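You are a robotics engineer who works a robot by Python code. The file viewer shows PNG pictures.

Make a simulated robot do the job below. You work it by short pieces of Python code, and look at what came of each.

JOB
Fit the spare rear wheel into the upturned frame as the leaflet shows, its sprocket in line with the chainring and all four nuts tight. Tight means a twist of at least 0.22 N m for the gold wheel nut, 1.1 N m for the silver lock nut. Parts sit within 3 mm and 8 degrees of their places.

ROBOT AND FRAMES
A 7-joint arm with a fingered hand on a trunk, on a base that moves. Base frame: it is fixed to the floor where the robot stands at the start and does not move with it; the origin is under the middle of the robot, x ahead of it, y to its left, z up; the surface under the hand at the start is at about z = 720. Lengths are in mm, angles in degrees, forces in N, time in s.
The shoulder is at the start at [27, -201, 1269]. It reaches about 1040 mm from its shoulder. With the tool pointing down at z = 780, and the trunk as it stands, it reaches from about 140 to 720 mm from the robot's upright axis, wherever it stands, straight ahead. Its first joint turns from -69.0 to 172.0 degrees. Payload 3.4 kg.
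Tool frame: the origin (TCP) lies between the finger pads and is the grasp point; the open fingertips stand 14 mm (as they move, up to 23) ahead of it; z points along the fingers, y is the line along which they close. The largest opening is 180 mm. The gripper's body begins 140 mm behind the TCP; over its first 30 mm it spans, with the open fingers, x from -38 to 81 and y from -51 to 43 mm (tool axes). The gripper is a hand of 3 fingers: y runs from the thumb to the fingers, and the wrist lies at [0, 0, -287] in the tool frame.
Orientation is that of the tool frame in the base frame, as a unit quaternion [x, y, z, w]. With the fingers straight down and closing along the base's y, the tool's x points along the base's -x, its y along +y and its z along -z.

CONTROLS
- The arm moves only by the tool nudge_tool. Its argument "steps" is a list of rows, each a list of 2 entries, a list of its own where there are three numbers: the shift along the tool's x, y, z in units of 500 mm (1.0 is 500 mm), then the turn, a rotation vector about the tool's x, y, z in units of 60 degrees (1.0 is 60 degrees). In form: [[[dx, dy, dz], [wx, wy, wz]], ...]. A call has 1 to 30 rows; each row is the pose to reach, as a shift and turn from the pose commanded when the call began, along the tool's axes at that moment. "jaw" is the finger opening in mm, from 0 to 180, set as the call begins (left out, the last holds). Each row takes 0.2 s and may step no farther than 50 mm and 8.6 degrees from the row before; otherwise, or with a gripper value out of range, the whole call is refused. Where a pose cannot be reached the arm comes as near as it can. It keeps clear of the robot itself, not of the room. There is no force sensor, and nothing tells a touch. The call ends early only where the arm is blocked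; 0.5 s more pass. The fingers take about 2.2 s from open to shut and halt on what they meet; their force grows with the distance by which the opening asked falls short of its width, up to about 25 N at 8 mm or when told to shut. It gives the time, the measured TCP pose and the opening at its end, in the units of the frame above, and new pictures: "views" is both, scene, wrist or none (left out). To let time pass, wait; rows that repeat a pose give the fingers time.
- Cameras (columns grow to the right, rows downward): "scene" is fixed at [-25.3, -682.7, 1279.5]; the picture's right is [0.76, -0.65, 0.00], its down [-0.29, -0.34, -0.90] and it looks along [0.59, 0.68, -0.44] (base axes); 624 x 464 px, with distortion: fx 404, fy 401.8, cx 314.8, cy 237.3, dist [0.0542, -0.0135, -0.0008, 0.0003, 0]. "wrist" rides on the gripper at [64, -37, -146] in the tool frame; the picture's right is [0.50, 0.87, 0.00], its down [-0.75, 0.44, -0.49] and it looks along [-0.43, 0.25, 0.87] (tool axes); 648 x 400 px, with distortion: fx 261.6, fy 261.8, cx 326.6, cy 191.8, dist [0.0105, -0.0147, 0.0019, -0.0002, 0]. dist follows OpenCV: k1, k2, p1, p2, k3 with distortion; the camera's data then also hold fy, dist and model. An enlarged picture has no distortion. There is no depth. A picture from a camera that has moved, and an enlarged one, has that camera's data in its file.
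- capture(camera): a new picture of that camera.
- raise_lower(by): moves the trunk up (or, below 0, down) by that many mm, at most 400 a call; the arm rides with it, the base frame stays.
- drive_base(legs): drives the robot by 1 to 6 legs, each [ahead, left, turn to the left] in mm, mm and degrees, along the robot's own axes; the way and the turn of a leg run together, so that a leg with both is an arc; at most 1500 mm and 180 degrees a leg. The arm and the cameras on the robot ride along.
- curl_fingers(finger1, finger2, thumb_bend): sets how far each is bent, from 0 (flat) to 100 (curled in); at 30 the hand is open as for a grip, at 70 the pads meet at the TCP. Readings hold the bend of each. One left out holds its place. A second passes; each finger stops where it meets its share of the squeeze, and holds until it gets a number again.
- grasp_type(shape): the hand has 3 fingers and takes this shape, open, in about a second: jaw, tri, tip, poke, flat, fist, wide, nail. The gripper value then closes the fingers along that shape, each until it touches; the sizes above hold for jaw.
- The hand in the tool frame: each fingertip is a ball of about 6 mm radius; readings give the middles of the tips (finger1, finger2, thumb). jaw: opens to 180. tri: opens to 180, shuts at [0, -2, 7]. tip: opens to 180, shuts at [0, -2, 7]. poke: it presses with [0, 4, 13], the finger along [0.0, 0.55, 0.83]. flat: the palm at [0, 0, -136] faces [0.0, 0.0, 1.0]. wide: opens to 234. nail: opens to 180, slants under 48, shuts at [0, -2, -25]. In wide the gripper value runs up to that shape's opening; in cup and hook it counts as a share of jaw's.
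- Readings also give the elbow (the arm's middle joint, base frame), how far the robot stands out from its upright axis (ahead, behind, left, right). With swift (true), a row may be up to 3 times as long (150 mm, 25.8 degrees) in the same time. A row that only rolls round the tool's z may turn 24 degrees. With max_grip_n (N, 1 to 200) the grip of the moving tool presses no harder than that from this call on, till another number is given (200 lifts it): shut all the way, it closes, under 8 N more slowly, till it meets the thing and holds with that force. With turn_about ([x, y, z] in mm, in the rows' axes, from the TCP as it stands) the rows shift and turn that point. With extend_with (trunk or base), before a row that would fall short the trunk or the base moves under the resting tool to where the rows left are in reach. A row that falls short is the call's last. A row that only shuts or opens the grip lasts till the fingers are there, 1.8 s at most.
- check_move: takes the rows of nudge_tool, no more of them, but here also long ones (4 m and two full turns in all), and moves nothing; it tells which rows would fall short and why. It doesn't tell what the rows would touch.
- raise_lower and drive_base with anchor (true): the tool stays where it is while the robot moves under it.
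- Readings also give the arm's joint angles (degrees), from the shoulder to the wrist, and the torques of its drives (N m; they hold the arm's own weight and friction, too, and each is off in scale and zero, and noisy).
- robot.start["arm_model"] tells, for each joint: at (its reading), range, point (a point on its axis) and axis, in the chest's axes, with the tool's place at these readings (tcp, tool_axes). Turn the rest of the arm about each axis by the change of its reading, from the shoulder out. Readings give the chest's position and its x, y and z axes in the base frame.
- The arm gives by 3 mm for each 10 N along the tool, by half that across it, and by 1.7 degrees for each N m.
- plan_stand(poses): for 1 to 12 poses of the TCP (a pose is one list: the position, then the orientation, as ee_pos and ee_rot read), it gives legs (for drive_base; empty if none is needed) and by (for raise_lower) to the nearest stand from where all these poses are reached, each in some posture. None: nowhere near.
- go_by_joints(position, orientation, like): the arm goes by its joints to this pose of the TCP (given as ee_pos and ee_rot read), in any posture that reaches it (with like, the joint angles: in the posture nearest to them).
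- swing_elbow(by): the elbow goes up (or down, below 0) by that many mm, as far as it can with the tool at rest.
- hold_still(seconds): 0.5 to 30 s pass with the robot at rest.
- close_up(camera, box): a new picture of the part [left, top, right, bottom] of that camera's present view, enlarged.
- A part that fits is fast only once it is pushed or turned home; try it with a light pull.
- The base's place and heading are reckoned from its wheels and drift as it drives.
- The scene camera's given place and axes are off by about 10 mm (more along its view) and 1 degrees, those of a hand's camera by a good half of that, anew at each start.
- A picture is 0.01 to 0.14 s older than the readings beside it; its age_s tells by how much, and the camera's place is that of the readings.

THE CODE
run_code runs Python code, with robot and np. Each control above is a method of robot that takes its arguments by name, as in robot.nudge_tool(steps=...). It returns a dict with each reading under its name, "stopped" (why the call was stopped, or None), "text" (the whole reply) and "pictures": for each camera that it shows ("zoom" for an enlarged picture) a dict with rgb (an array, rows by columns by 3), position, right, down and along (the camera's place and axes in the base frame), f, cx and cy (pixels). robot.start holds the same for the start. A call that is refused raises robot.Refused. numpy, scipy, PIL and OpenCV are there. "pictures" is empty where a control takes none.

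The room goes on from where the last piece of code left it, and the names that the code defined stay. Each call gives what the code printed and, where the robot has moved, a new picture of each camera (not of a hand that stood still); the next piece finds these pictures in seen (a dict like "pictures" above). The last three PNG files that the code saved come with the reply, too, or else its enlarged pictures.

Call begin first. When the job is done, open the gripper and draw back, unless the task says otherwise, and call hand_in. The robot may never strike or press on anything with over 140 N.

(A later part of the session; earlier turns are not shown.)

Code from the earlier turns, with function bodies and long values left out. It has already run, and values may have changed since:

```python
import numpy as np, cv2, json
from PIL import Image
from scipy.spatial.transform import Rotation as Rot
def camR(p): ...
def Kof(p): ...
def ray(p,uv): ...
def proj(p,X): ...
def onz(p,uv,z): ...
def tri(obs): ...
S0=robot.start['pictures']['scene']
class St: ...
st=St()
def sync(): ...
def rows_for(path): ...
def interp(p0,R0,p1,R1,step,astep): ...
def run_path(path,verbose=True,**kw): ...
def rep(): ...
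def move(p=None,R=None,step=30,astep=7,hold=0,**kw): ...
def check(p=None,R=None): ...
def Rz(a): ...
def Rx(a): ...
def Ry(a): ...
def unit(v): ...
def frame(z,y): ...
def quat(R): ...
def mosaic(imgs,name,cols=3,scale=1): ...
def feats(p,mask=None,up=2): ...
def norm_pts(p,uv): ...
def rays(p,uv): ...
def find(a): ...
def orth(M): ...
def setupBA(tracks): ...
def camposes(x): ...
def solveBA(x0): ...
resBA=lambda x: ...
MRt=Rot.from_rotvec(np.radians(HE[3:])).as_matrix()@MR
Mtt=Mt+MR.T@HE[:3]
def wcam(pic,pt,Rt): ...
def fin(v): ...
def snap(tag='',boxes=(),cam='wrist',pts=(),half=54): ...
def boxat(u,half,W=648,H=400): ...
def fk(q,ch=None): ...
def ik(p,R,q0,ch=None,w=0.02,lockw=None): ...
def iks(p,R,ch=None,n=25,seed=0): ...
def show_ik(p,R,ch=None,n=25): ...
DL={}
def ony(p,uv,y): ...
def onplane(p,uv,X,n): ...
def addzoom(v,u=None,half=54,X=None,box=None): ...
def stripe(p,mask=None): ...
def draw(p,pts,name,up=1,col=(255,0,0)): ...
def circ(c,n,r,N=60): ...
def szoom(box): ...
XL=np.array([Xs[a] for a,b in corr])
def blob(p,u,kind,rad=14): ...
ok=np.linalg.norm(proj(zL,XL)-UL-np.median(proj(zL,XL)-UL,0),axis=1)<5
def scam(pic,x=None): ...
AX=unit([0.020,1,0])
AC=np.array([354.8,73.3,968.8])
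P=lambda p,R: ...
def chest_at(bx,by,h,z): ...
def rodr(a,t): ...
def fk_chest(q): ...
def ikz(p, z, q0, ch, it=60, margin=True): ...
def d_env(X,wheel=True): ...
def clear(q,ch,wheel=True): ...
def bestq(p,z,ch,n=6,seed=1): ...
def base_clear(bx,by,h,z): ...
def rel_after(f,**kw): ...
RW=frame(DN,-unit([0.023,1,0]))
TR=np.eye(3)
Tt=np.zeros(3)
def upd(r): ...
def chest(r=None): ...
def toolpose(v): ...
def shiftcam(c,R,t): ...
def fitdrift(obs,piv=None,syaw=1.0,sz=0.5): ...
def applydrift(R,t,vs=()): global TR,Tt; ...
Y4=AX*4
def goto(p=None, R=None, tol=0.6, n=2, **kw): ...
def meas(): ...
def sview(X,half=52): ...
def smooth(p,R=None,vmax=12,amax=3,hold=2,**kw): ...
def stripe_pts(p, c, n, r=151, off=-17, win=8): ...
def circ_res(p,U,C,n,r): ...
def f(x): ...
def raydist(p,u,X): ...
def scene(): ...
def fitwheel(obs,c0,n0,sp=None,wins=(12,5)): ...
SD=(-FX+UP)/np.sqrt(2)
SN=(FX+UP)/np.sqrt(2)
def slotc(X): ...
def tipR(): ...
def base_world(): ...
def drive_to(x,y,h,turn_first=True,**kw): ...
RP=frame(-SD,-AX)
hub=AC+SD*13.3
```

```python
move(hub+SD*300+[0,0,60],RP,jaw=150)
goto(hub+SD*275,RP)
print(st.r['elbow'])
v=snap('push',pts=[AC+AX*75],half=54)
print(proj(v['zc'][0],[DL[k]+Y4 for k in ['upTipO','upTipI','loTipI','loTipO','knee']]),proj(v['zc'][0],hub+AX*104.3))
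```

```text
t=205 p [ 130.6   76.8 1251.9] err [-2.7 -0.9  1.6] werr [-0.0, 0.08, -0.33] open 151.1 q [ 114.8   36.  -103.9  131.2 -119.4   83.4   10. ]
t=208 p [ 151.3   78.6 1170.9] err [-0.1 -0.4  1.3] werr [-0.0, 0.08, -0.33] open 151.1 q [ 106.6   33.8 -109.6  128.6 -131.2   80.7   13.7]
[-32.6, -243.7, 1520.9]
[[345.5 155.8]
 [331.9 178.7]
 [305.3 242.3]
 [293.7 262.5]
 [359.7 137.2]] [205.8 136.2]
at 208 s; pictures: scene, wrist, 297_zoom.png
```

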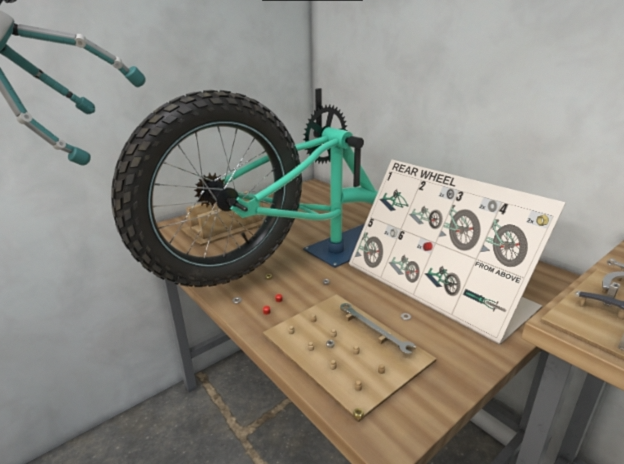

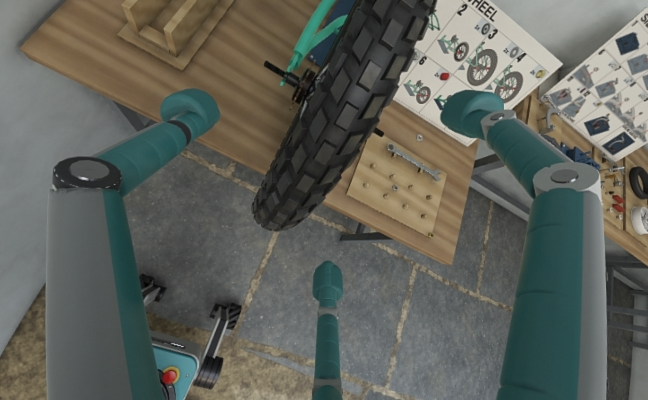

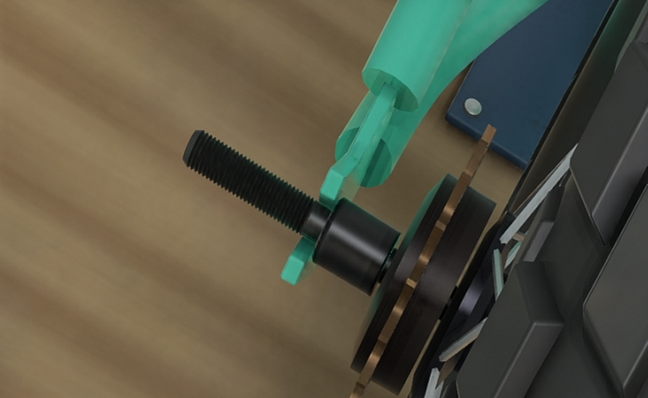

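```python
z=v['zc'][0]
obs=[(z,u,X) for X,u in zip([DL['upTipO']+Y4,DL['loTipO']+Y4,DL['loTipI']+Y4,hub+AX*104.3],[(331,168),(281,277),(292,255),(192,148)])]
R_,t_=fitdrift(obs,syaw=0.3); applydrift(R_,t_,[v])
move(jaw=0,hold=10,verbose=False)
goto(hub+SD*235,RP)
def jac(q=None):
    pp,RR,pts,axs=fk(st.q if q is None else q)
    return np.r_[np.cross(axs,pp-pts).T/1000,axs.T]
def tq(n=3):
    T=[st.r['joint torques']]
    for i in range(n-1):
        upd(robot.hold_still(seconds=0.5)); T.append(st.r['joint torques'])
    return np.mean(T,0)
move(st.cp-SD*3,hold=1,verbose=False)
T0=tq(); e0=st.p-st.cp; J=jac(); g=J[:3].T@(-SD); print(np.round(g,2).tolist())
for k in range(7):
    move(st.cp-SD*3,step=1.5,hold=2,verbose=False); dT=np.array(st.r['joint torques'])-T0
    print(slotc(st.p),'give %.1f'%((st.p-st.cp-e0)@SD),'F %.1f'%(g@dT/(g@g)),st.r['fingertips'],tipR())
```

```text
drift [5.11, -1.36, -0.01, -0.03] res mm [ 0.3  0.2 -0.2 -0.4 -0.   0.1 -0.1  0.2]
t=218 p [ 180.1   76.2 1144.7] err [0.6 0.3 3.5] werr [-0.0, 0.08, -0.35] open 0.0 q [ 103.6   33.  -111.9  124.3 -135.    77.5   13.1]
[-0.17, 0.08, -0.19, -0.25, -0.06, -0.0, -0.0]
[242.7  -0.9   0.8] give 1.0 F 0.5 [[3.9, 4.3, 7.1], [-2.4, 5.3, 6.9], [0.6, -0.7, 5.1]] ((446, 312), 0.97, array([  14.6,    0.4, -106. ]))
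[239.8  -1.    0.6] give 1.1 F 1.4 [[5.2, 3.8, 7.3], [-2.4, 5.3, 6.9], [0.6, -0.7, 5.1]] ((446, 312), 0.97, array([  14.6,    0.4, -106. ]))
[239.3  -1.6  -0.1] give 3.6 F 5.9 [[5.2, 3.8, 7.3], [-2.1, 5.1, 7.2], [0.6, -0.7, 5.1]] ((446, 312), 0.97, array([  14.6,    0.4, -106. ]))
[239.2  -1.6  -0.2] give 6.5 F 11.2 [[5.2, 3.8, 7.3], [-2.1, 5.1, 7.2], [0.2, -1.6, 5.4]] ((446, 312), 0.97, array([  14.6,    0.4, -106. ]))
[239.   -1.9  -0.5] give 9.3 F 16.3 [[5.2, 3.8, 7.3], [-2.1, 5.1, 7.2], [-0.6, -0.6, 5.7]] ((446, 312), 0.97, array([  14.6,    0.4, -106. ]))
[238.2  -2.9  -1.2] give 11.5 F 19.5 [[5.3, 2.9, 6.2], [-2.1, 5.1, 7.2], [-0.6, -0.6, 5.7]] ((446, 312), 0.97, array([  14.6,    0.4, -106. ]))
[237.9  -2.7  -1.6] give 14.2 F 23.7 [[5.3, 2.9, 6.2], [-2.5, 4.7, 6.0], [-0.6, -0.6, 5.7]] ((446, 312), 0.97, array([  14.6,    0.4, -106. ]))
at 226 s; pictures: scene, wrist, 317_zoom.png, 319_zoom.png, 321_zoom.png
```

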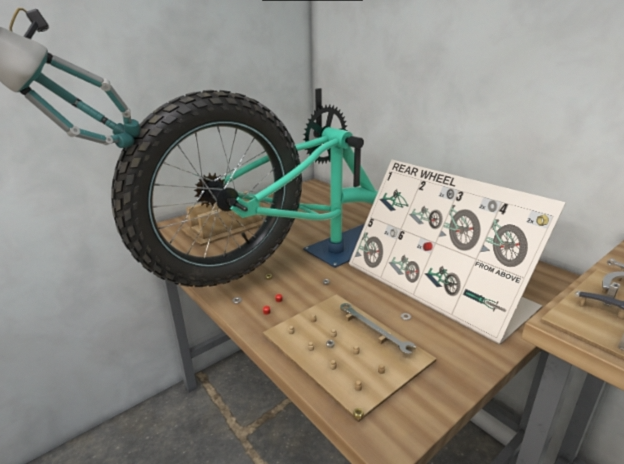

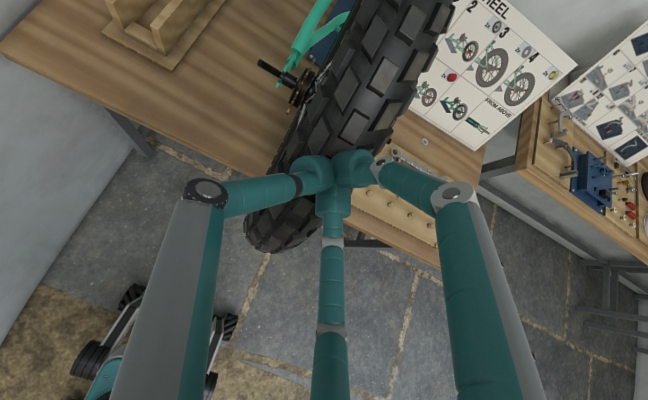

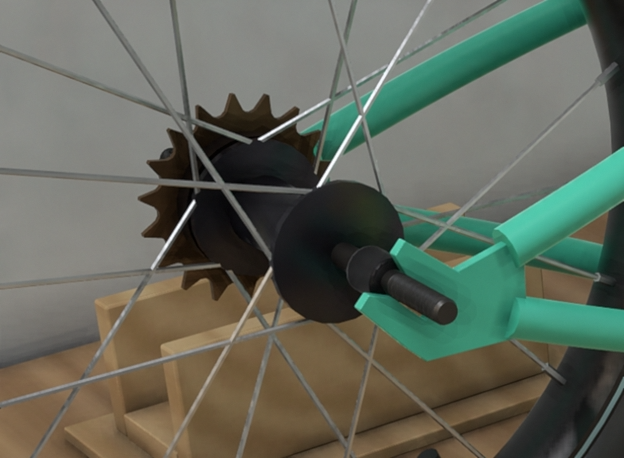

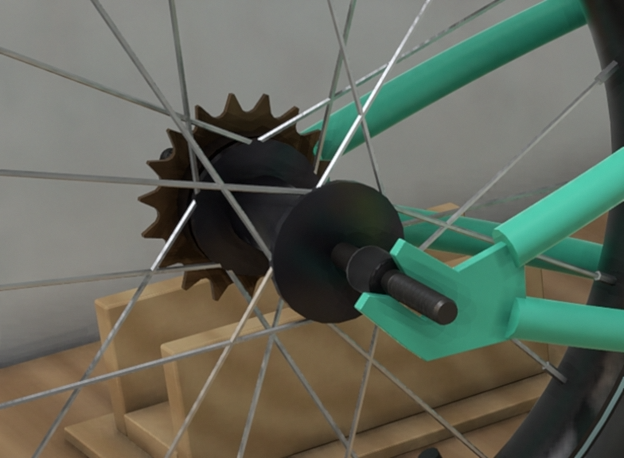

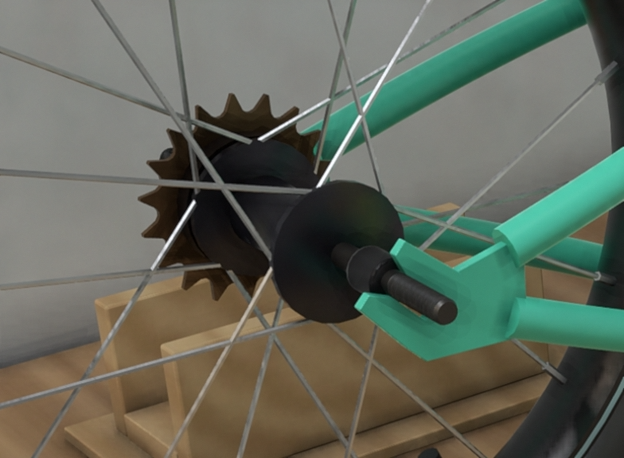

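```python
move(st.cp+SD*7,step=2,hold=1,verbose=False)
def rot_about(c,axis,a): 
    R=Rot.from_rotvec(unit(axis)*np.radians(a)).as_matrix(); return R@(st.cp-c)+c,R@st.cR
ims=[]
for k in range(10):
    p,R=rot_about(hub,AX,4); move(p,R,step=6,hold=1,verbose=False)
    z=sview([335,40,990],52); ims.append(z['rgb'][60:400,120:560])
    t=tipR(); print(k,np.linalg.norm((st.p-hub)).round(1),st.r['joint torques'],t)
    if t[2][0]<11: break
mosaic(ims,'m.png',4,0.8)
```

```text
0 225.5 [17.68, -2.36, 5.71, -7.45, -1.06, -0.82, 0.28] ((446, 312), 0.97, array([  14.6,    0.4, -106. ]))
1 225.8 [16.97, -3.67, 5.95, -6.54, -0.82, -0.84, 0.34] ((446, 312), 0.97, array([  14.6,    0.4, -106. ]))
2 225.8 [16.66, -3.01, 5.38, -6.51, -0.69, -0.88, 0.27] ((446, 312), 0.97, array([  14.6,    0.4, -106. ]))
3 225.6 [17.25, -3.26, 5.66, -6.05, -0.4, -1.01, 0.25] ((446, 312), 0.97, array([  14.6,    0.4, -106. ]))
4 226.0 [16.82, -3.02, 4.3, -6.06, -0.49, -0.52, 0.3] ((446, 312), 0.97, array([  14.6,    0.4, -106. ]))
5 225.9 [16.25, -3.75, 4.19, -5.31, -0.3, -0.78, 0.27] ((446, 312), 0.98, array([  14.6,    0.4, -106. ]))
6 226.9 [17.63, -3.76, 4.2, -4.72, -0.03, -0.69, 0.26] ((446, 312), 0.98, array([  14.6,    0.4, -106. ]))
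7 228.2 [18.12, -3.89, 5.14, -4.51, 0.1, -0.82, 0.25] ((446, 312), 0.98, array([  14.6,    0.4, -106. ]))
8 227.0 [16.36, -4.09, 3.12, -3.72, 0.12, -0.66, 0.27] ((446, 312), 0.98, array([  14.6,    0.4, -106. ]))
9 226.5 [17.34, -3.88, 2.71, -3.4, 0.11, -0.49, 0.24] ((446, 312), 0.97, array([  14.6,    0.4, -106. ]))
at 238 s; pictures: scene, wrist, m.png
```

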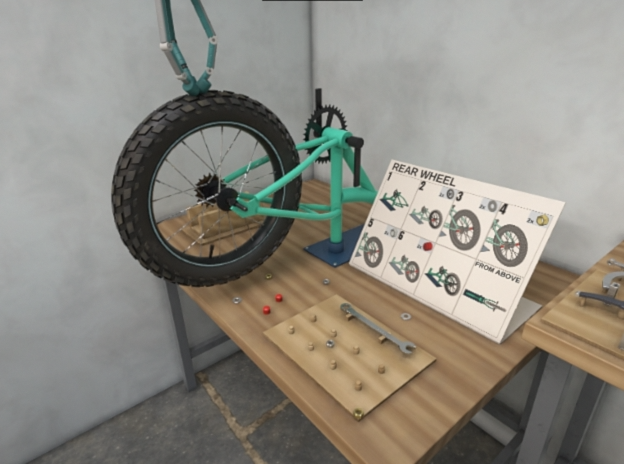

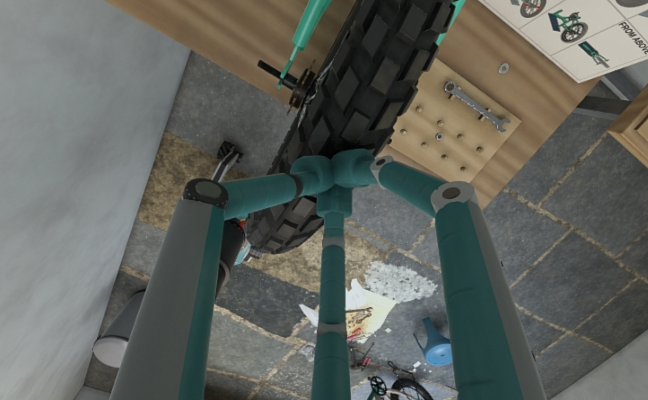

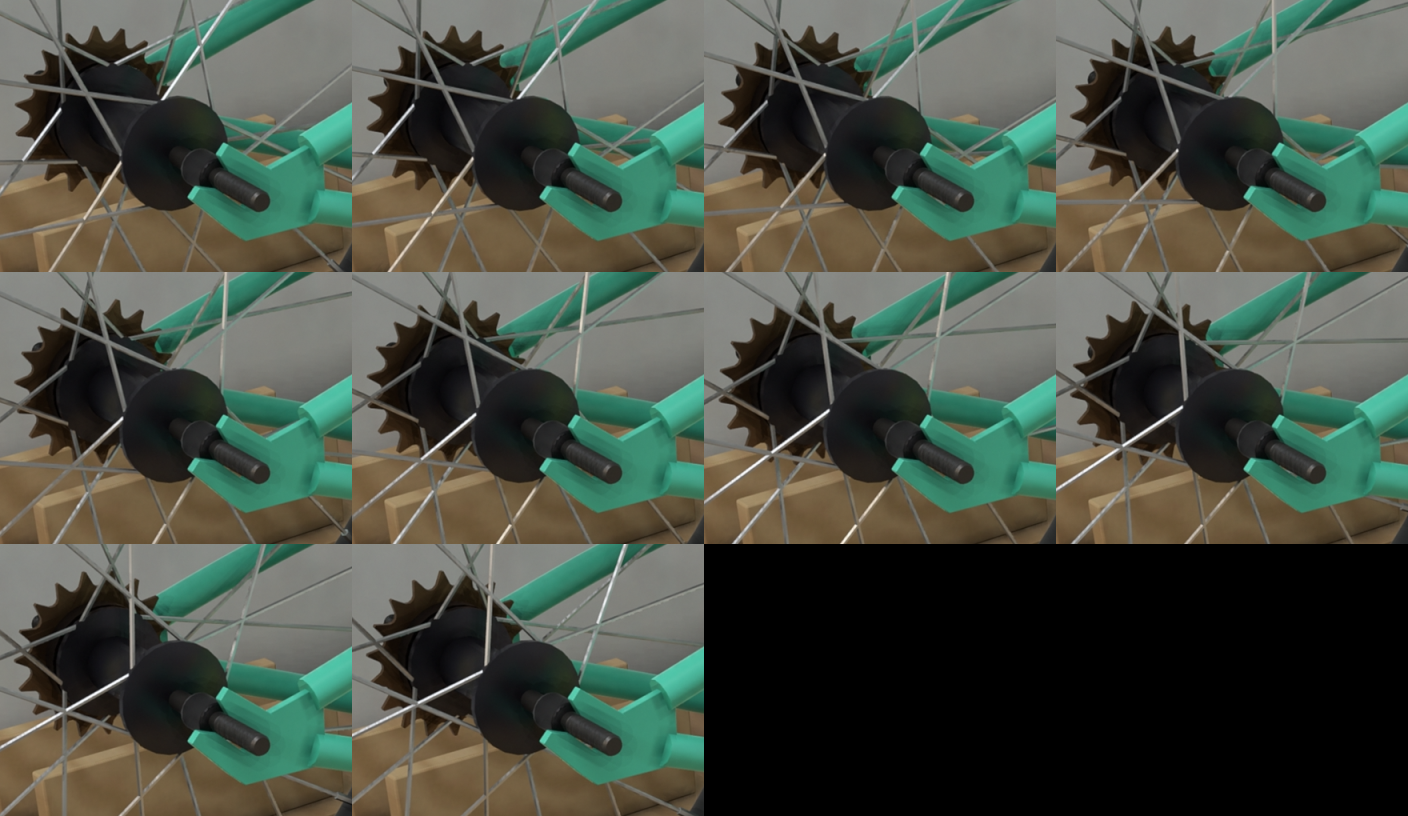

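```python
move(st.cp+[0,0,50],step=10)
move([280,-120,1230],RP,jaw=110)
def lookpose(X,d,dist,up):
    # tool pose whose camera looks along d at X from dist; up = rough tool-y hint
    ca=unit(unit(MRt[2])-0.17*unit(MRt[1]))
    d=unit(d); A=frame(ca,[0,1,0]); B=frame(d,up); R=B@A.T
    return np.array(X)-d*dist-R@Mtt,R
tgtR=hub-AX*78
p,R=lookpose(tgtR,unit([0.45,0.75,-0.45]),235,[0,-0.3,1])
print(p,R,check(p,R))
for up in [[0,0,1],[0,0,-1],[1,0,0],[-1,0,0],[0,-1,0]]:
    p,R=lookpose(tgtR,unit([0.45,0.75,-0.45]),235,up); print(up,p,R[:,2]*100,check(p,R))
```

```text
t=239 p [ 323.5   74.  1245.6] err [-1.1  1.   2.8] werr [-0.17, -0.16, -0.24] open 0.0 q [ 103.4   18.3 -101.9   52.5  -78.5   87.5  -55.6]
t=242 p [ 278.1 -118.3 1231.3] err [-1.9  1.7  1.3] werr [0.01, -0.18, -0.09] open 109.7 q [ 109.7   62.  -107.9  111.  -120.    59.3  -29.6]
[ 330.3  -66.5 1017.5] [[-0.9  0.5  0.1]
 [ 0.3  0.4  0.8]
 [ 0.3  0.8 -0.5]] every row is in reach
fingertips at the last pose, as now bent (base frame): [[293.0, -31.0, 1059.0], [386.0, -67.0, 1022.0], [297.0, -86.0, 968.0]]
[0, 0, 1] [ 329.6  -64.  1020.9] [ 13.5  81.  -57.1] every row is in reach
fingertips at the last pose, as now bent (base frame): [[284.0, -28.0, 1054.0], [384.0, -58.0, 1035.0], [306.0, -90.0, 970.0]]
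[0, 0, -1] [ 292.7  -53.9 1000.8] [ 72.6  62.4 -29. ] every row is in reach
fingertips at the last pose, as now bent (base frame): [[322.0, -97.0, 977.0], [251.0, -19.0, 967.0], [301.0, -34.0, 1059.0]]
[1, 0, 0] [321.2 -72.8 997.7] [ 29.   93.4 -20.9] would fall short: row 2 (row 2: joint 5 at its end (1 is at the shoulder); short by 5.0 mm and 2.0 degrees; another posture of the arm reaches the last pose; with extend_with the robot looks for a place from which the rows are in reach)
fingertips at the last pose, as now bent (base frame): [[342.0, -62.0, 1055.0], [352.0, -88.0, 952.0], [259.0, -51.0, 989.0]]
[-1, 0, 0] [ 301.1  -45.  1024. ] [ 57.1  50.  -65.1] every row is in reach
fingertips at the last pose, as now bent (base frame): [[265.0, -63.0, 976.0], [284.0, 11.0, 1049.0], [348.0, -74.0, 1041.0]]
[0, -1, 0] [304.2 -66.2 991.8] [ 55.8  81.9 -13.2] every row is in reach
fingertips at the last pose, as now bent (base frame): [[351.0, -91.0, 1016.0], [291.0, -64.0, 933.0], [265.0, -30.0, 1030.0]]
at 242 s; pictures: scene, wrist
```

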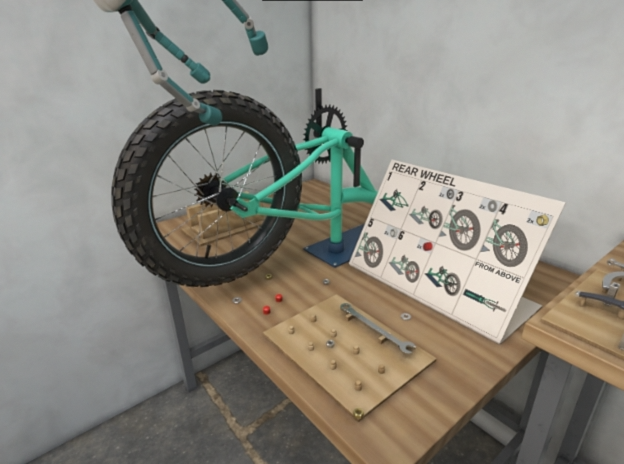

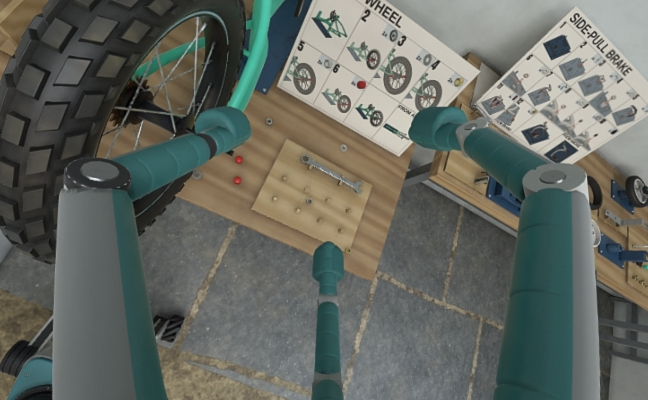

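```python
p,R=lookpose(tgtR,unit([0.45,0.75,-0.45]),235,[0,0,-1])
move(p+[-20,-70,60],R); move(p,R,hold=2)
v1=snap('axR1',pts=[hub-AX*76],half=54)
Image.fromarray(cv2.resize(v1['zc'][0]['rgb'],None,fx=2,fy=2,interpolation=cv2.INTER_CUBIC)).save('a.png')
p,R=lookpose(tgtR,unit([-0.15,0.85,-0.35]),235,[0,0,-1]); print(p,R[:,2],check(p,R))
```

```text
t=244 p [ 273.1 -125.  1064.6] err [ 0.3 -1.1  3.8] werr [0.17, -0.06, -0.18] open 109.7 q [  18.2   63.3  -48.9   92.    -5.4   17.4 -125.4]
t=246 p [ 292.   -51.9 1004. ] err [-0.8  2.   3.2] werr [0.17, -0.06, -0.18] open 109.7 q [  19.8   51.   -51.4   85.5   -9.5   13.7 -128.5]
[337.9 -77.  994.6] [ 0.1  1.  -0.2] would fall short: row 1 (row 1: the arm is stretched; short by 14.0 mm and 11.0 degrees; the last pose is in reach with the trunk moved by -150.0 mm; with extend_with the robot looks for a place from which the rows are in reach)
fingertips at the last pose, as now bent (base frame): [[387.0, -84.0, 969.0], [282.0, -71.0, 962.0], [331.0, -58.0, 1055.0]]
at 246 s; pictures: scene, wrist, a.png
```

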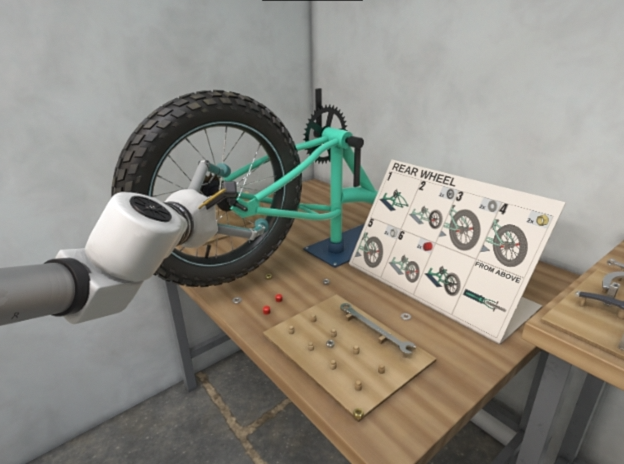

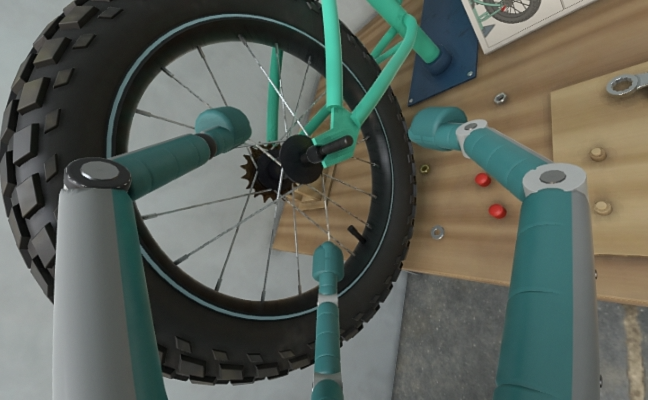

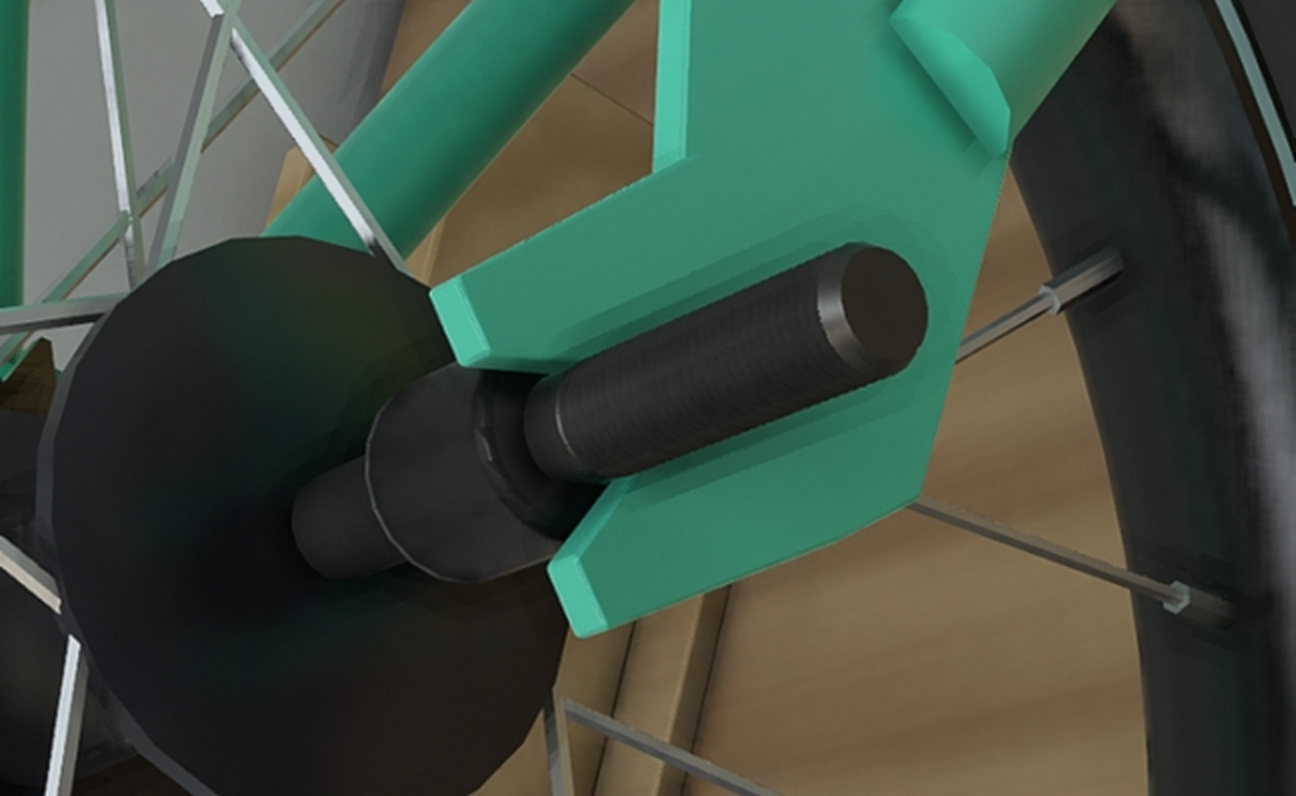

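```python
move(st.cp+[-10,-70,20],hold=1)
rel_after(robot.raise_lower,by=-170,anchor=True)
print(check(p,R))
move(p+[0,-50,0],R); move(p,R,hold=2)
v2=snap('axR2',pts=[hub-AX*76],half=54)
Image.fromarray(cv2.resize(v2['zc'][0]['rgb'],None,fx=2,fy=2,interpolation=cv2.INTER_CUBIC)).save('a.png')
```

```text
t=247 p [ 281.8 -123.2 1021.5] err [-1.   0.7  0.7] werr [0.17, -0.06, -0.18] open 109.7 q [  18.4   58.3  -49.8   85.    -5.6   20.4 -128.5]
None [-377.9, 146.4, 0.1] [-367.4, 140.8, 1265.8] [701.0, 281.0, 263.0, 649.0]
t=250 p [ 281.5 -123.6 1023. ] err [0. 0. 0.] werr [0.0, 0.0, 0.0] open 109.7 q [  35.5   75.9  -58.4  103.3   -8.7   13.3 -109. ]
every row is in reach
fingertips at the last pose, as now bent (base frame): [[388.0, -85.0, 966.0], [283.0, -72.0, 959.0], [332.0, -58.0, 1053.0]]
t=252 p [ 335.7 -127.8  996. ] err [-2.3 -0.8  1.4] werr [-0.26, -0.13, -2.68] open 109.7 q [  66.8   35.1  -83.9   13.9  -12.8   96.5 -118. ]
t=254 p [337.4 -77.4 995.4] err [-0.6 -0.4  0.8] werr [-0.41, -0.13, -2.85] open 109.7 q [  63.8   41.8  -78.3   36.   -16.8   81.9 -113.7]
at 254 s; pictures: scene, wrist, a.png
```

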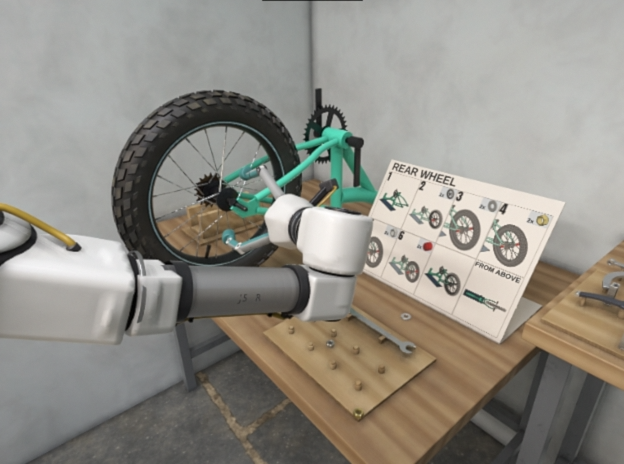

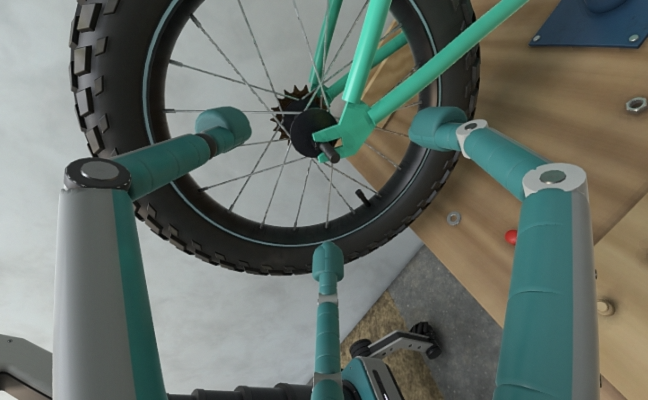

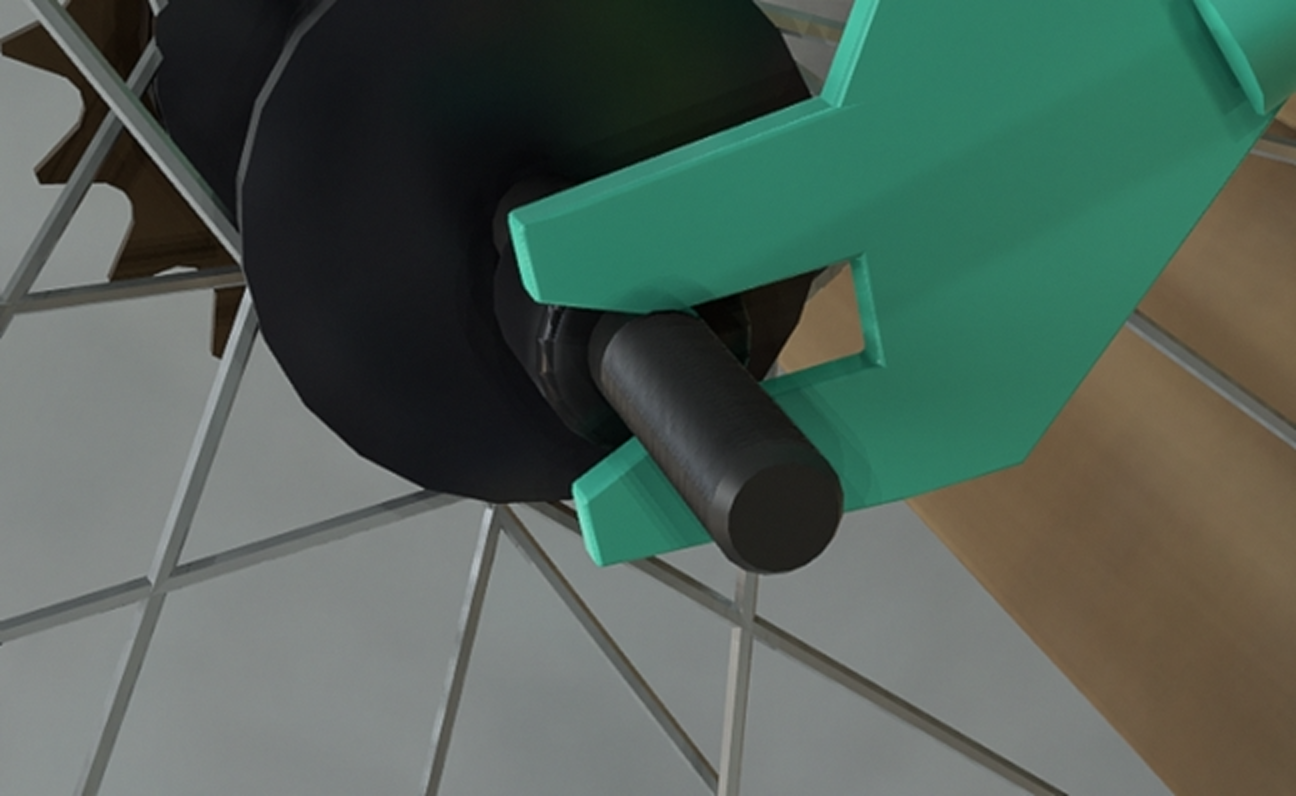

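```python
sync()
move(st.cp+[-20,-120,30],jaw=170)
Sc=scam(S0)
XLg=XL[ok]; c0=XLg.mean(0); nL=np.linalg.svd(XLg-c0)[2][2]; nL*=-np.sign(nL[0]); print(c0,nL)
P3=onplane(Sc,(463,230),c0,nL);P4=onplane(Sc,(505,243),c0,nL);P5=onplane(Sc,(370,251),c0,nL);P7=onplane(Sc,(445,283),c0,nL);P8=onplane(Sc,(483,301),c0,nL)
print(P3,P4,P5,P7,P8)
Rl=frame([0.75,0,-0.66],[0,-1,0])
move([330,-260,1050],Rl)
drive_to(-150,50,0)
print(st.r['elbow'])
p,R=lookpose((P3+P4+P7)/3,-nL,290,[0,-1,0]); print(p,R[:,2],check(p,R))
```

```text
t=256 p [ 324.1 -177.7 1019.5] err [ 6.7 19.7 -5.9] werr [0.06, -0.08, 0.08] open 170.5 q [  75.8   36.6 -146.    13.8   42.9  102.8 -123.8]
[ 718.3 -175.8  843. ] [-0.8 -0.   0.5]
[ 747.4 -275.3  886.8] [ 749.3 -368.5  889.1] [674.8 -70.9 777.2] [ 679.2 -289.5  782.3] [ 679.1 -378.7  781.5]
t=260 p [ 332.9 -238.6 1045.4] err [ 2.9 21.4 -4.6] werr [0.1, -0.12, 0.04] open 170.5 q [ 115.7   69.2 -120.3   97.2 -112.7   39.6  -48.9]
None [-155.4, 47.3, -0.2] [-141.9, 42.5, 1268.8] [773.0, 289.0, 270.0, 635.0]
t=262 p [ 553.6 -340.9 1044.5] err [0. 0. 0.] werr [0.0, 0.0, 0.0] open 170.5 q [ 115.7   69.  -120.3   97.2 -112.8   40.   -48.8]
[25.8, -501.7, 1319.3]
[ 609.4 -322.9  906.4] [ 1.   0.2 -0.3] every row is in reach
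fingertips at the last pose, as now bent (base frame): [[639.0, -370.0, 978.0], [596.0, -364.0, 826.0], [599.0, -231.0, 914.0]]
at 262 s; pictures: scene, wrist
```

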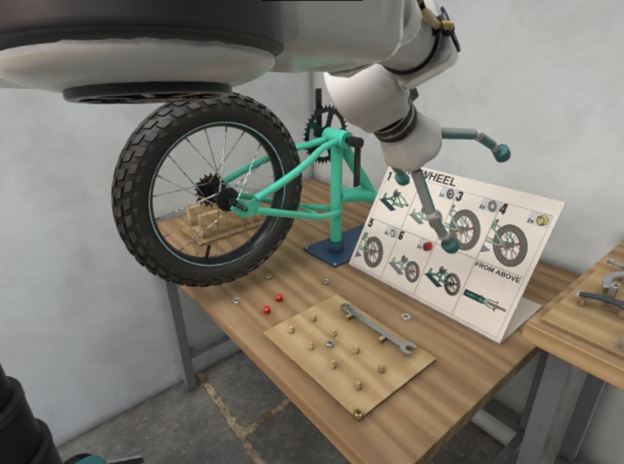

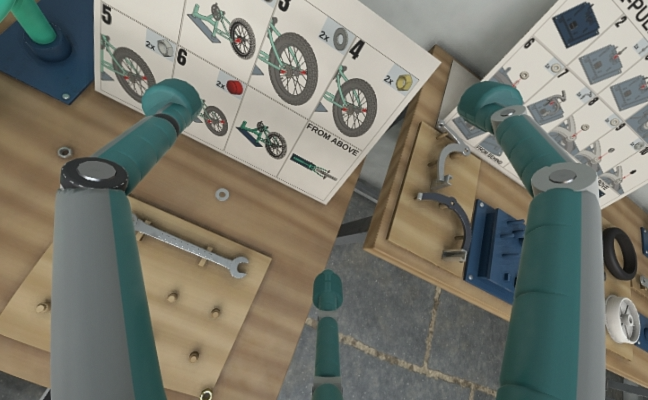

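```python
def run_path(path,verbose=True,**kw):
    r=None; i=0
    while i<len(path):
        seg=[]
        for pr in path[i:i+30]:
            if seg and np.degrees(Rot.from_matrix(st.cR.T@pr[1]).magnitude())>170: break
            seg.append(pr)
        i+=len(seg)
        r=upd(robot.nudge_tool(steps=rows_for(seg),**kw))
        st.cp,st.cR=seg[-1][0].copy(),seg[-1][1].copy()
        extra=[l for l in r['text'].split('\n') if any(w in l for w in ('short','blocked','stopp','stretch','at its end'))]
        if r['stopped'] or extra:
            print('STOPPED',r['stopped'],extra); sync(); st.fail=True; break
    else: st.fail=False
    if verbose: rep()
    return r
move(p+nL*15,R,hold=2)
v=snap('leaf',pts=[P3,P4,P7,P8],half=54)
mosaic([z['rgb'] for z in v['zc']],'m.png',2,1.2)
```

```text
t=265 p [ 596.1 -321.1  911.5] err [-0.7  1.8 -3.1] werr [-0.21, -0.07, -0.12] open 170.5 q [  33.    61.5  -43.9   88.7 -165.2   10.3  -32.1]
at 265 s; pictures: scene, wrist, m.png
```

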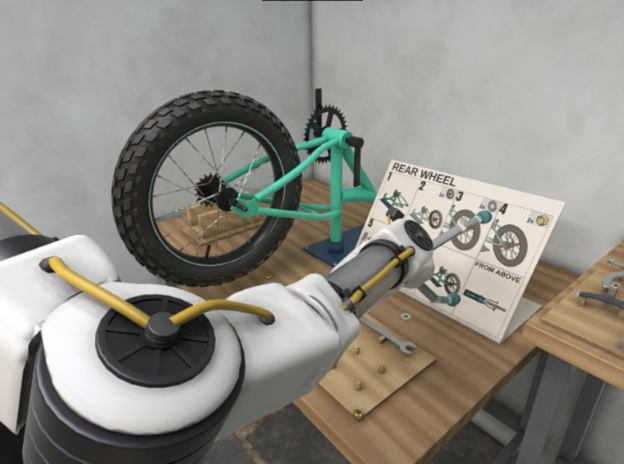

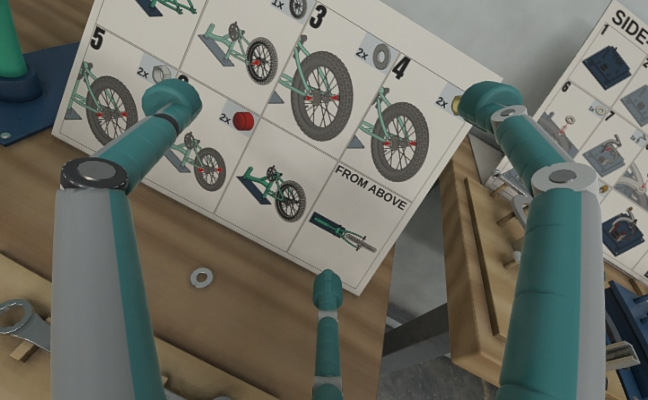

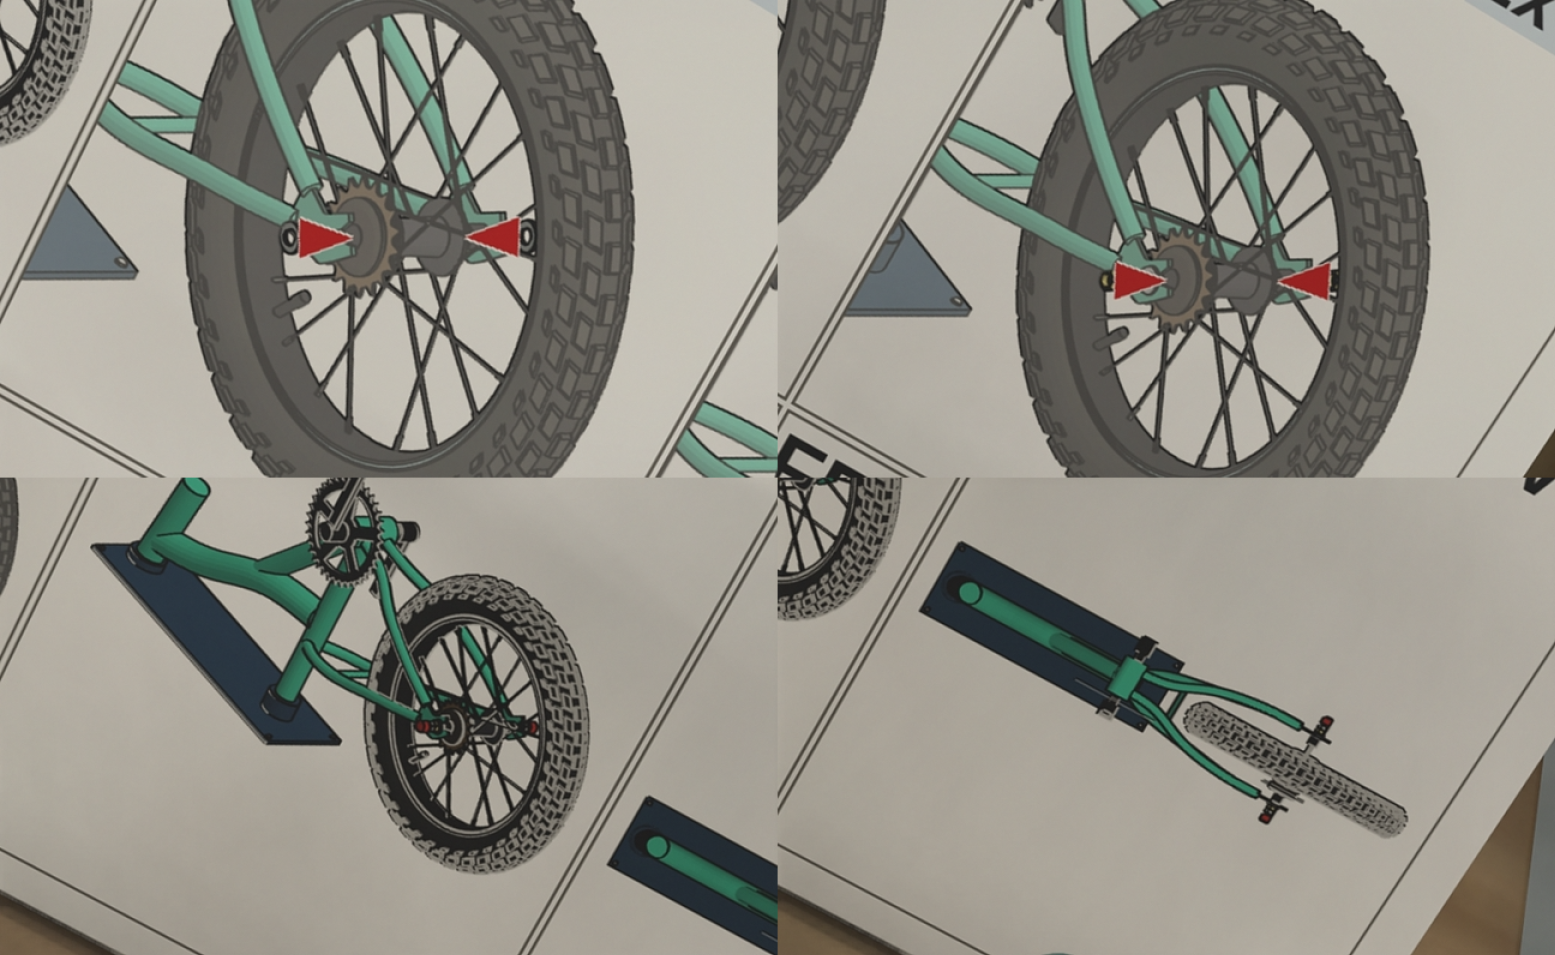

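```python
def rectify(p,c,ex,ey,w,h,res):
    xs=(np.arange(int(w/res))*res-w/2); ys=(np.arange(int(h/res))*res-h/2)
    X=np.array(c)+xs[None,:,None]*np.array(ex)+ys[:,None,None]*np.array(ey)
    U=proj(p,X.reshape(-1,3)).reshape(len(ys),len(xs),2).astype(np.float32)
    return cv2.remap(p['rgb'],U[...,0],U[...,1],cv2.INTER_CUBIC)
z=v['zc'][3]
a=onplane(z,(162,97),c0,nL); b=onplane(z,(520,288),c0,nL); ex=unit(b-a); ey=np.cross(ex,nL)
im=rectify(z,(a+b)/2+ex*15,ex,ey,56,30,0.04); Image.fromarray(im).save('a.png')
```

```text
at 265 s; pictures: a.png
```

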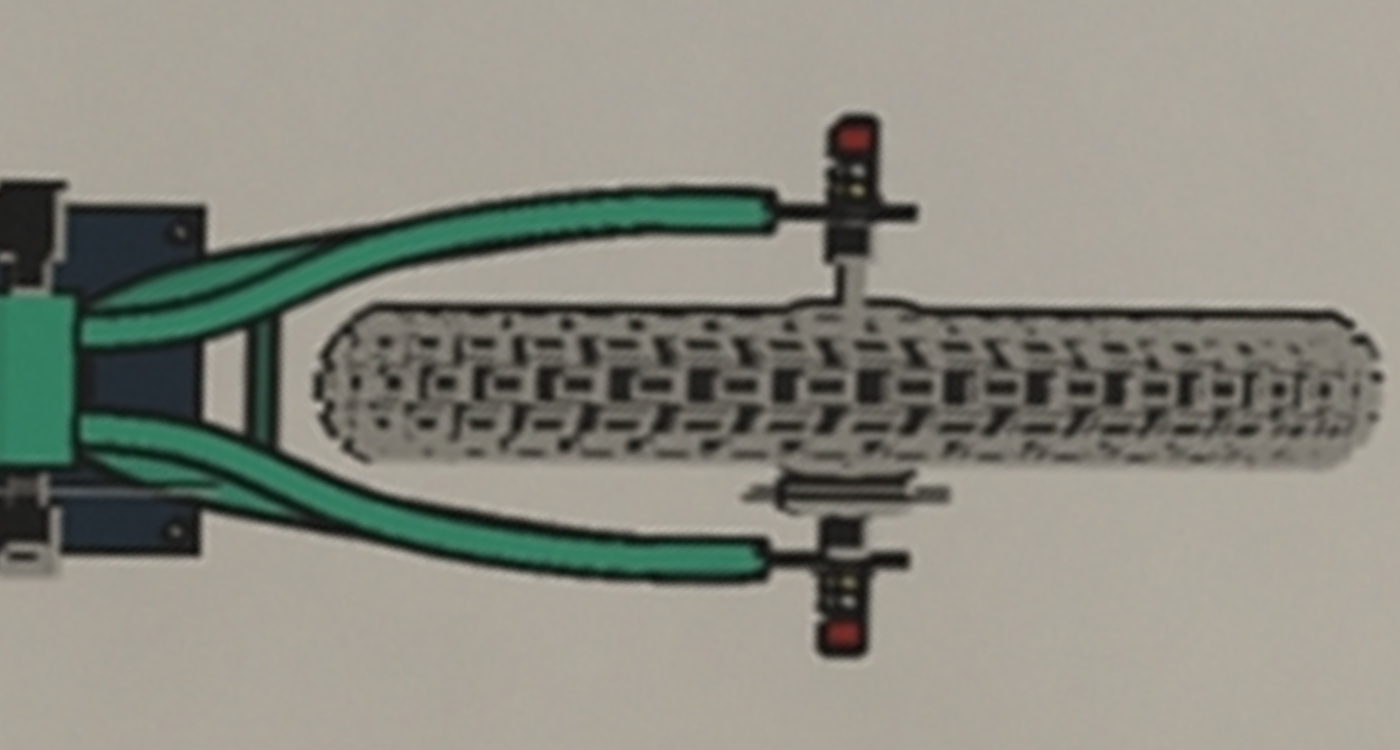

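```python
move([480,-300,1050],Rl,jaw=110)
move([380,-200,1250],RP)
drive_to(-380,150,0)
rel_after(robot.raise_lower,by=80)
print(check(hub+SD*300,RP))
move(hub+SD*300+[0,0,60],RP)
goto(hub+SD*275,RP)
v=snap('push',pts=[AC+AX*75],half=54)
hub=AC+SD*12
print(proj(v['zc'][0],[DL[k]+Y4 for k in ['upTipO','upTipI','loTipI','loTipO','knee']]),proj(v['zc'][0],hub+AX*104.3))
```

```text
t=268 p [ 481.1 -297.8 1048. ] err [ 1.1  2.2 -2. ] werr [0.06, -0.12, 0.15] open 111.1 q [  51.3   74.4  -42.9  114.4 -125.4   61.6  -50.7]
t=270 p [ 380.  -198.4 1251.8] err [-0.   1.6  1.8] werr [-0.05, -0.18, -0.24] open 111.1 q [  82.7   59.6  -38.   123.5 -110.1  105.5  -40.3]
None [-389.7, 156.9, -0.8] [-380.0, 151.4, 1268.5] [582.0, 271.0, 267.0, 612.0]
t=273 p [ 142.1  -96.1 1252.5] err [0. 0. 0.] werr [0.0, 0.0, 0.0] open 111.1 q [  82.5   59.9  -37.9  123.5 -110.   105.2  -40.5]
None [-389.8, 156.6, -0.8] [-384.7, 148.4, 1345.8] [583.0, 272.0, 267.0, 612.0]
t=275 p [ 142.8  -96.9 1332.2] err [0. 0. 0.] werr [0.0, 0.0, 0.0] open 111.1 q [  82.2   59.   -39.   122.5 -110.5  105.2  -40.6]
every row is in reach
fingertips at the last pose, as now bent (base frame): [[169.0, 46.0, 1222.0], [94.0, 47.0, 1147.0], [134.0, 139.0, 1184.0]]
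t=277 p [ 130.1   77.9 1248.1] err [-3.2  0.2 -2.2] werr [-0.2, -0.03, -0.18] open 111.1 q [  83.4   35.9  -59.8  129.4 -125.9  110.2  -14.2]
t=279 p [ 151.    76.8 1172.6] err [ 0.1  2.2 -1.3] werr [-0.14, -0.18, -0.03] open 111.1 q [  81.1   39.3  -72.1  129.  -133.9   99.5  -10.6]
[[342.9 156.1]
 [329.5 178.5]
 [303.4 241. ]
 [291.9 260.7]
 [357.2 137.9]] [206.8 136.3]
at 279 s; pictures: scene, wrist, 401_zoom.png
```

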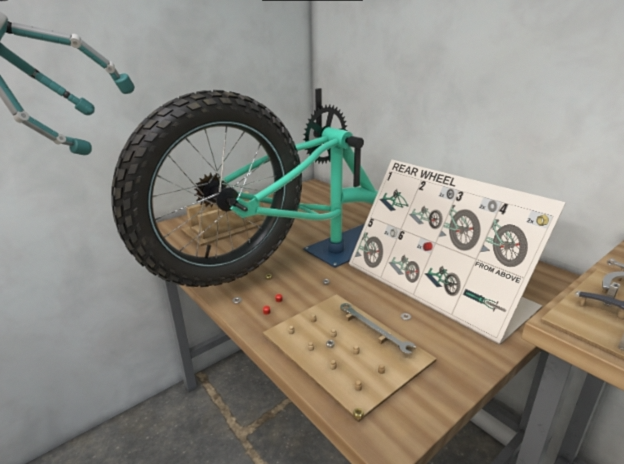

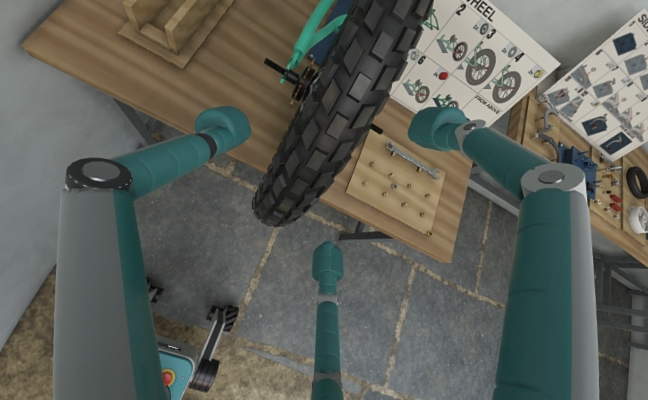

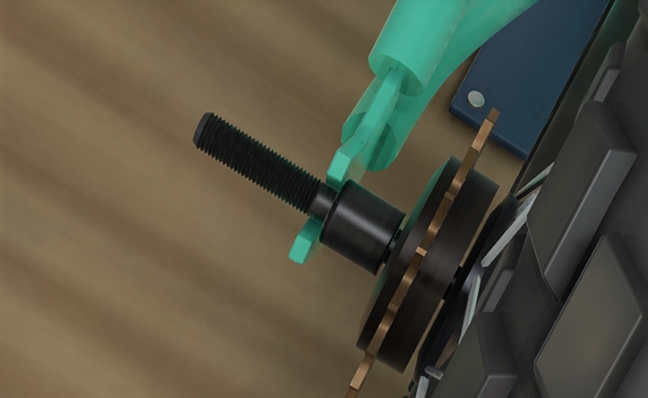

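```python
z=v['zc'][0]
obs=[(z,u,X) for X,u in zip([DL['upTipO']+Y4,DL['loTipO']+Y4,DL['loTipI']+Y4,hub+AX*104.3],[(338,150),(289,257),(300,235),(202,131)])]
R_,t_=fitdrift(obs,syaw=0.3); applydrift(R_,t_,[v])
move(jaw=0,hold=10,verbose=False)
goto(hub+SD*237+SN*1,RP)
move(st.cp-SD*3,hold=1,verbose=False)
T0=tq(); e0=st.p-st.cp; J=jac(); g=J[:3].T@(-SD)
for k in range(16):
    move(st.cp-SD*3,step=1.5,hold=2,verbose=False); dT=np.array(st.r['joint torques'])-T0; Fp=g@dT/(g@g); t=tipR()
    print(slotc(st.p),'give %.1f'%((st.p-st.cp-e0)@SD),'F %.1f'%Fp,np.array(st.r['fingertips'])[:,2],t)
    if Fp>48 or t[2][0]<11 or st.fail: break
```

```text
drift [-0.7, -1.39, -0.11, -0.04] res mm [ 0.2  0.2 -0.3 -0.4 -0.1  0.2  0.2  0. ]
t=287 p [ 178.9   76.8 1147.5] err [ 0.1 -0.   0.2] werr [-0.14, -0.18, -0.14] open 0.1 q [  78.7   39.1  -74.1  124.3 -137.7   94.7  -12.9]
[243.6   1.3   0.7] give -0.2 F 0.1 [7.1 6.7 6.1] ((446, 312), 0.96, array([  14.6,    0.4, -106. ]))
[241.9   1.6  -0.9] give 1.1 F -0.5 [7.1 6.7 6.1] ((446, 312), 0.96, array([  14.6,    0.4, -106. ]))
[241.7   1.1  -0.3] give 3.9 F 3.6 [7.1 6.7 6.1] ((446, 312), 0.96, array([  14.6,    0.4, -106. ]))
[240.6   1.9   3. ] give 5.8 F 9.3 [6.8 6.  6.1] ((446, 312), 0.96, array([  14.6,    0.4, -106. ]))
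[240.4   2.3   3. ] give 8.6 F 15.0 [6.8 6.  6.1] ((446, 312), 0.96, array([  14.6,    0.4, -106. ]))
[240.1   2.6   0.5] give 11.3 F 18.5 [5.  6.  6.1] ((446, 312), 0.96, array([  14.6,    0.4, -106. ]))
[239.9   2.    0.7] give 14.1 F 20.5 [5.  6.  6.1] ((446, 313), 0.96, array([  14.4,    0.1, -106. ]))
[238.2   1.7   1.4] give 15.5 F 27.2 [5.  6.  6.1] ((446, 313), 0.97, array([  14.4,    0.1, -106. ]))
[238.9  -0.8   1.6] give 19.2 F 30.2 [5.  6.  6.1] ((446, 313), 0.97, array([  14.4,    0.1, -106. ]))
[238.7  -1.2   1.5] give 22.0 F 35.0 [5.  6.  6.1] ((446, 313), 0.97, array([  14.4,    0.1, -106. ]))
[238.4  -0.9   1.8] give 24.7 F 40.0 [6.3 5.9 4.7] ((446, 313), 0.97, array([  14.4,    0.1, -106. ]))
[238.9   0.1   0.8] give 28.1 F 44.3 [6.3 5.9 4.5] ((446, 313), 0.98, array([  14.4,    0.1, -106. ]))
[238.2   1.9   1.4] give 30.5 F 51.2 [5.2 4.5 4.5] ((446, 313), 0.97, array([  14.4,    0.1, -106. ]))
at 301 s; pictures: scene, wrist, 433_zoom.png, 435_zoom.png, 437_zoom.png
```

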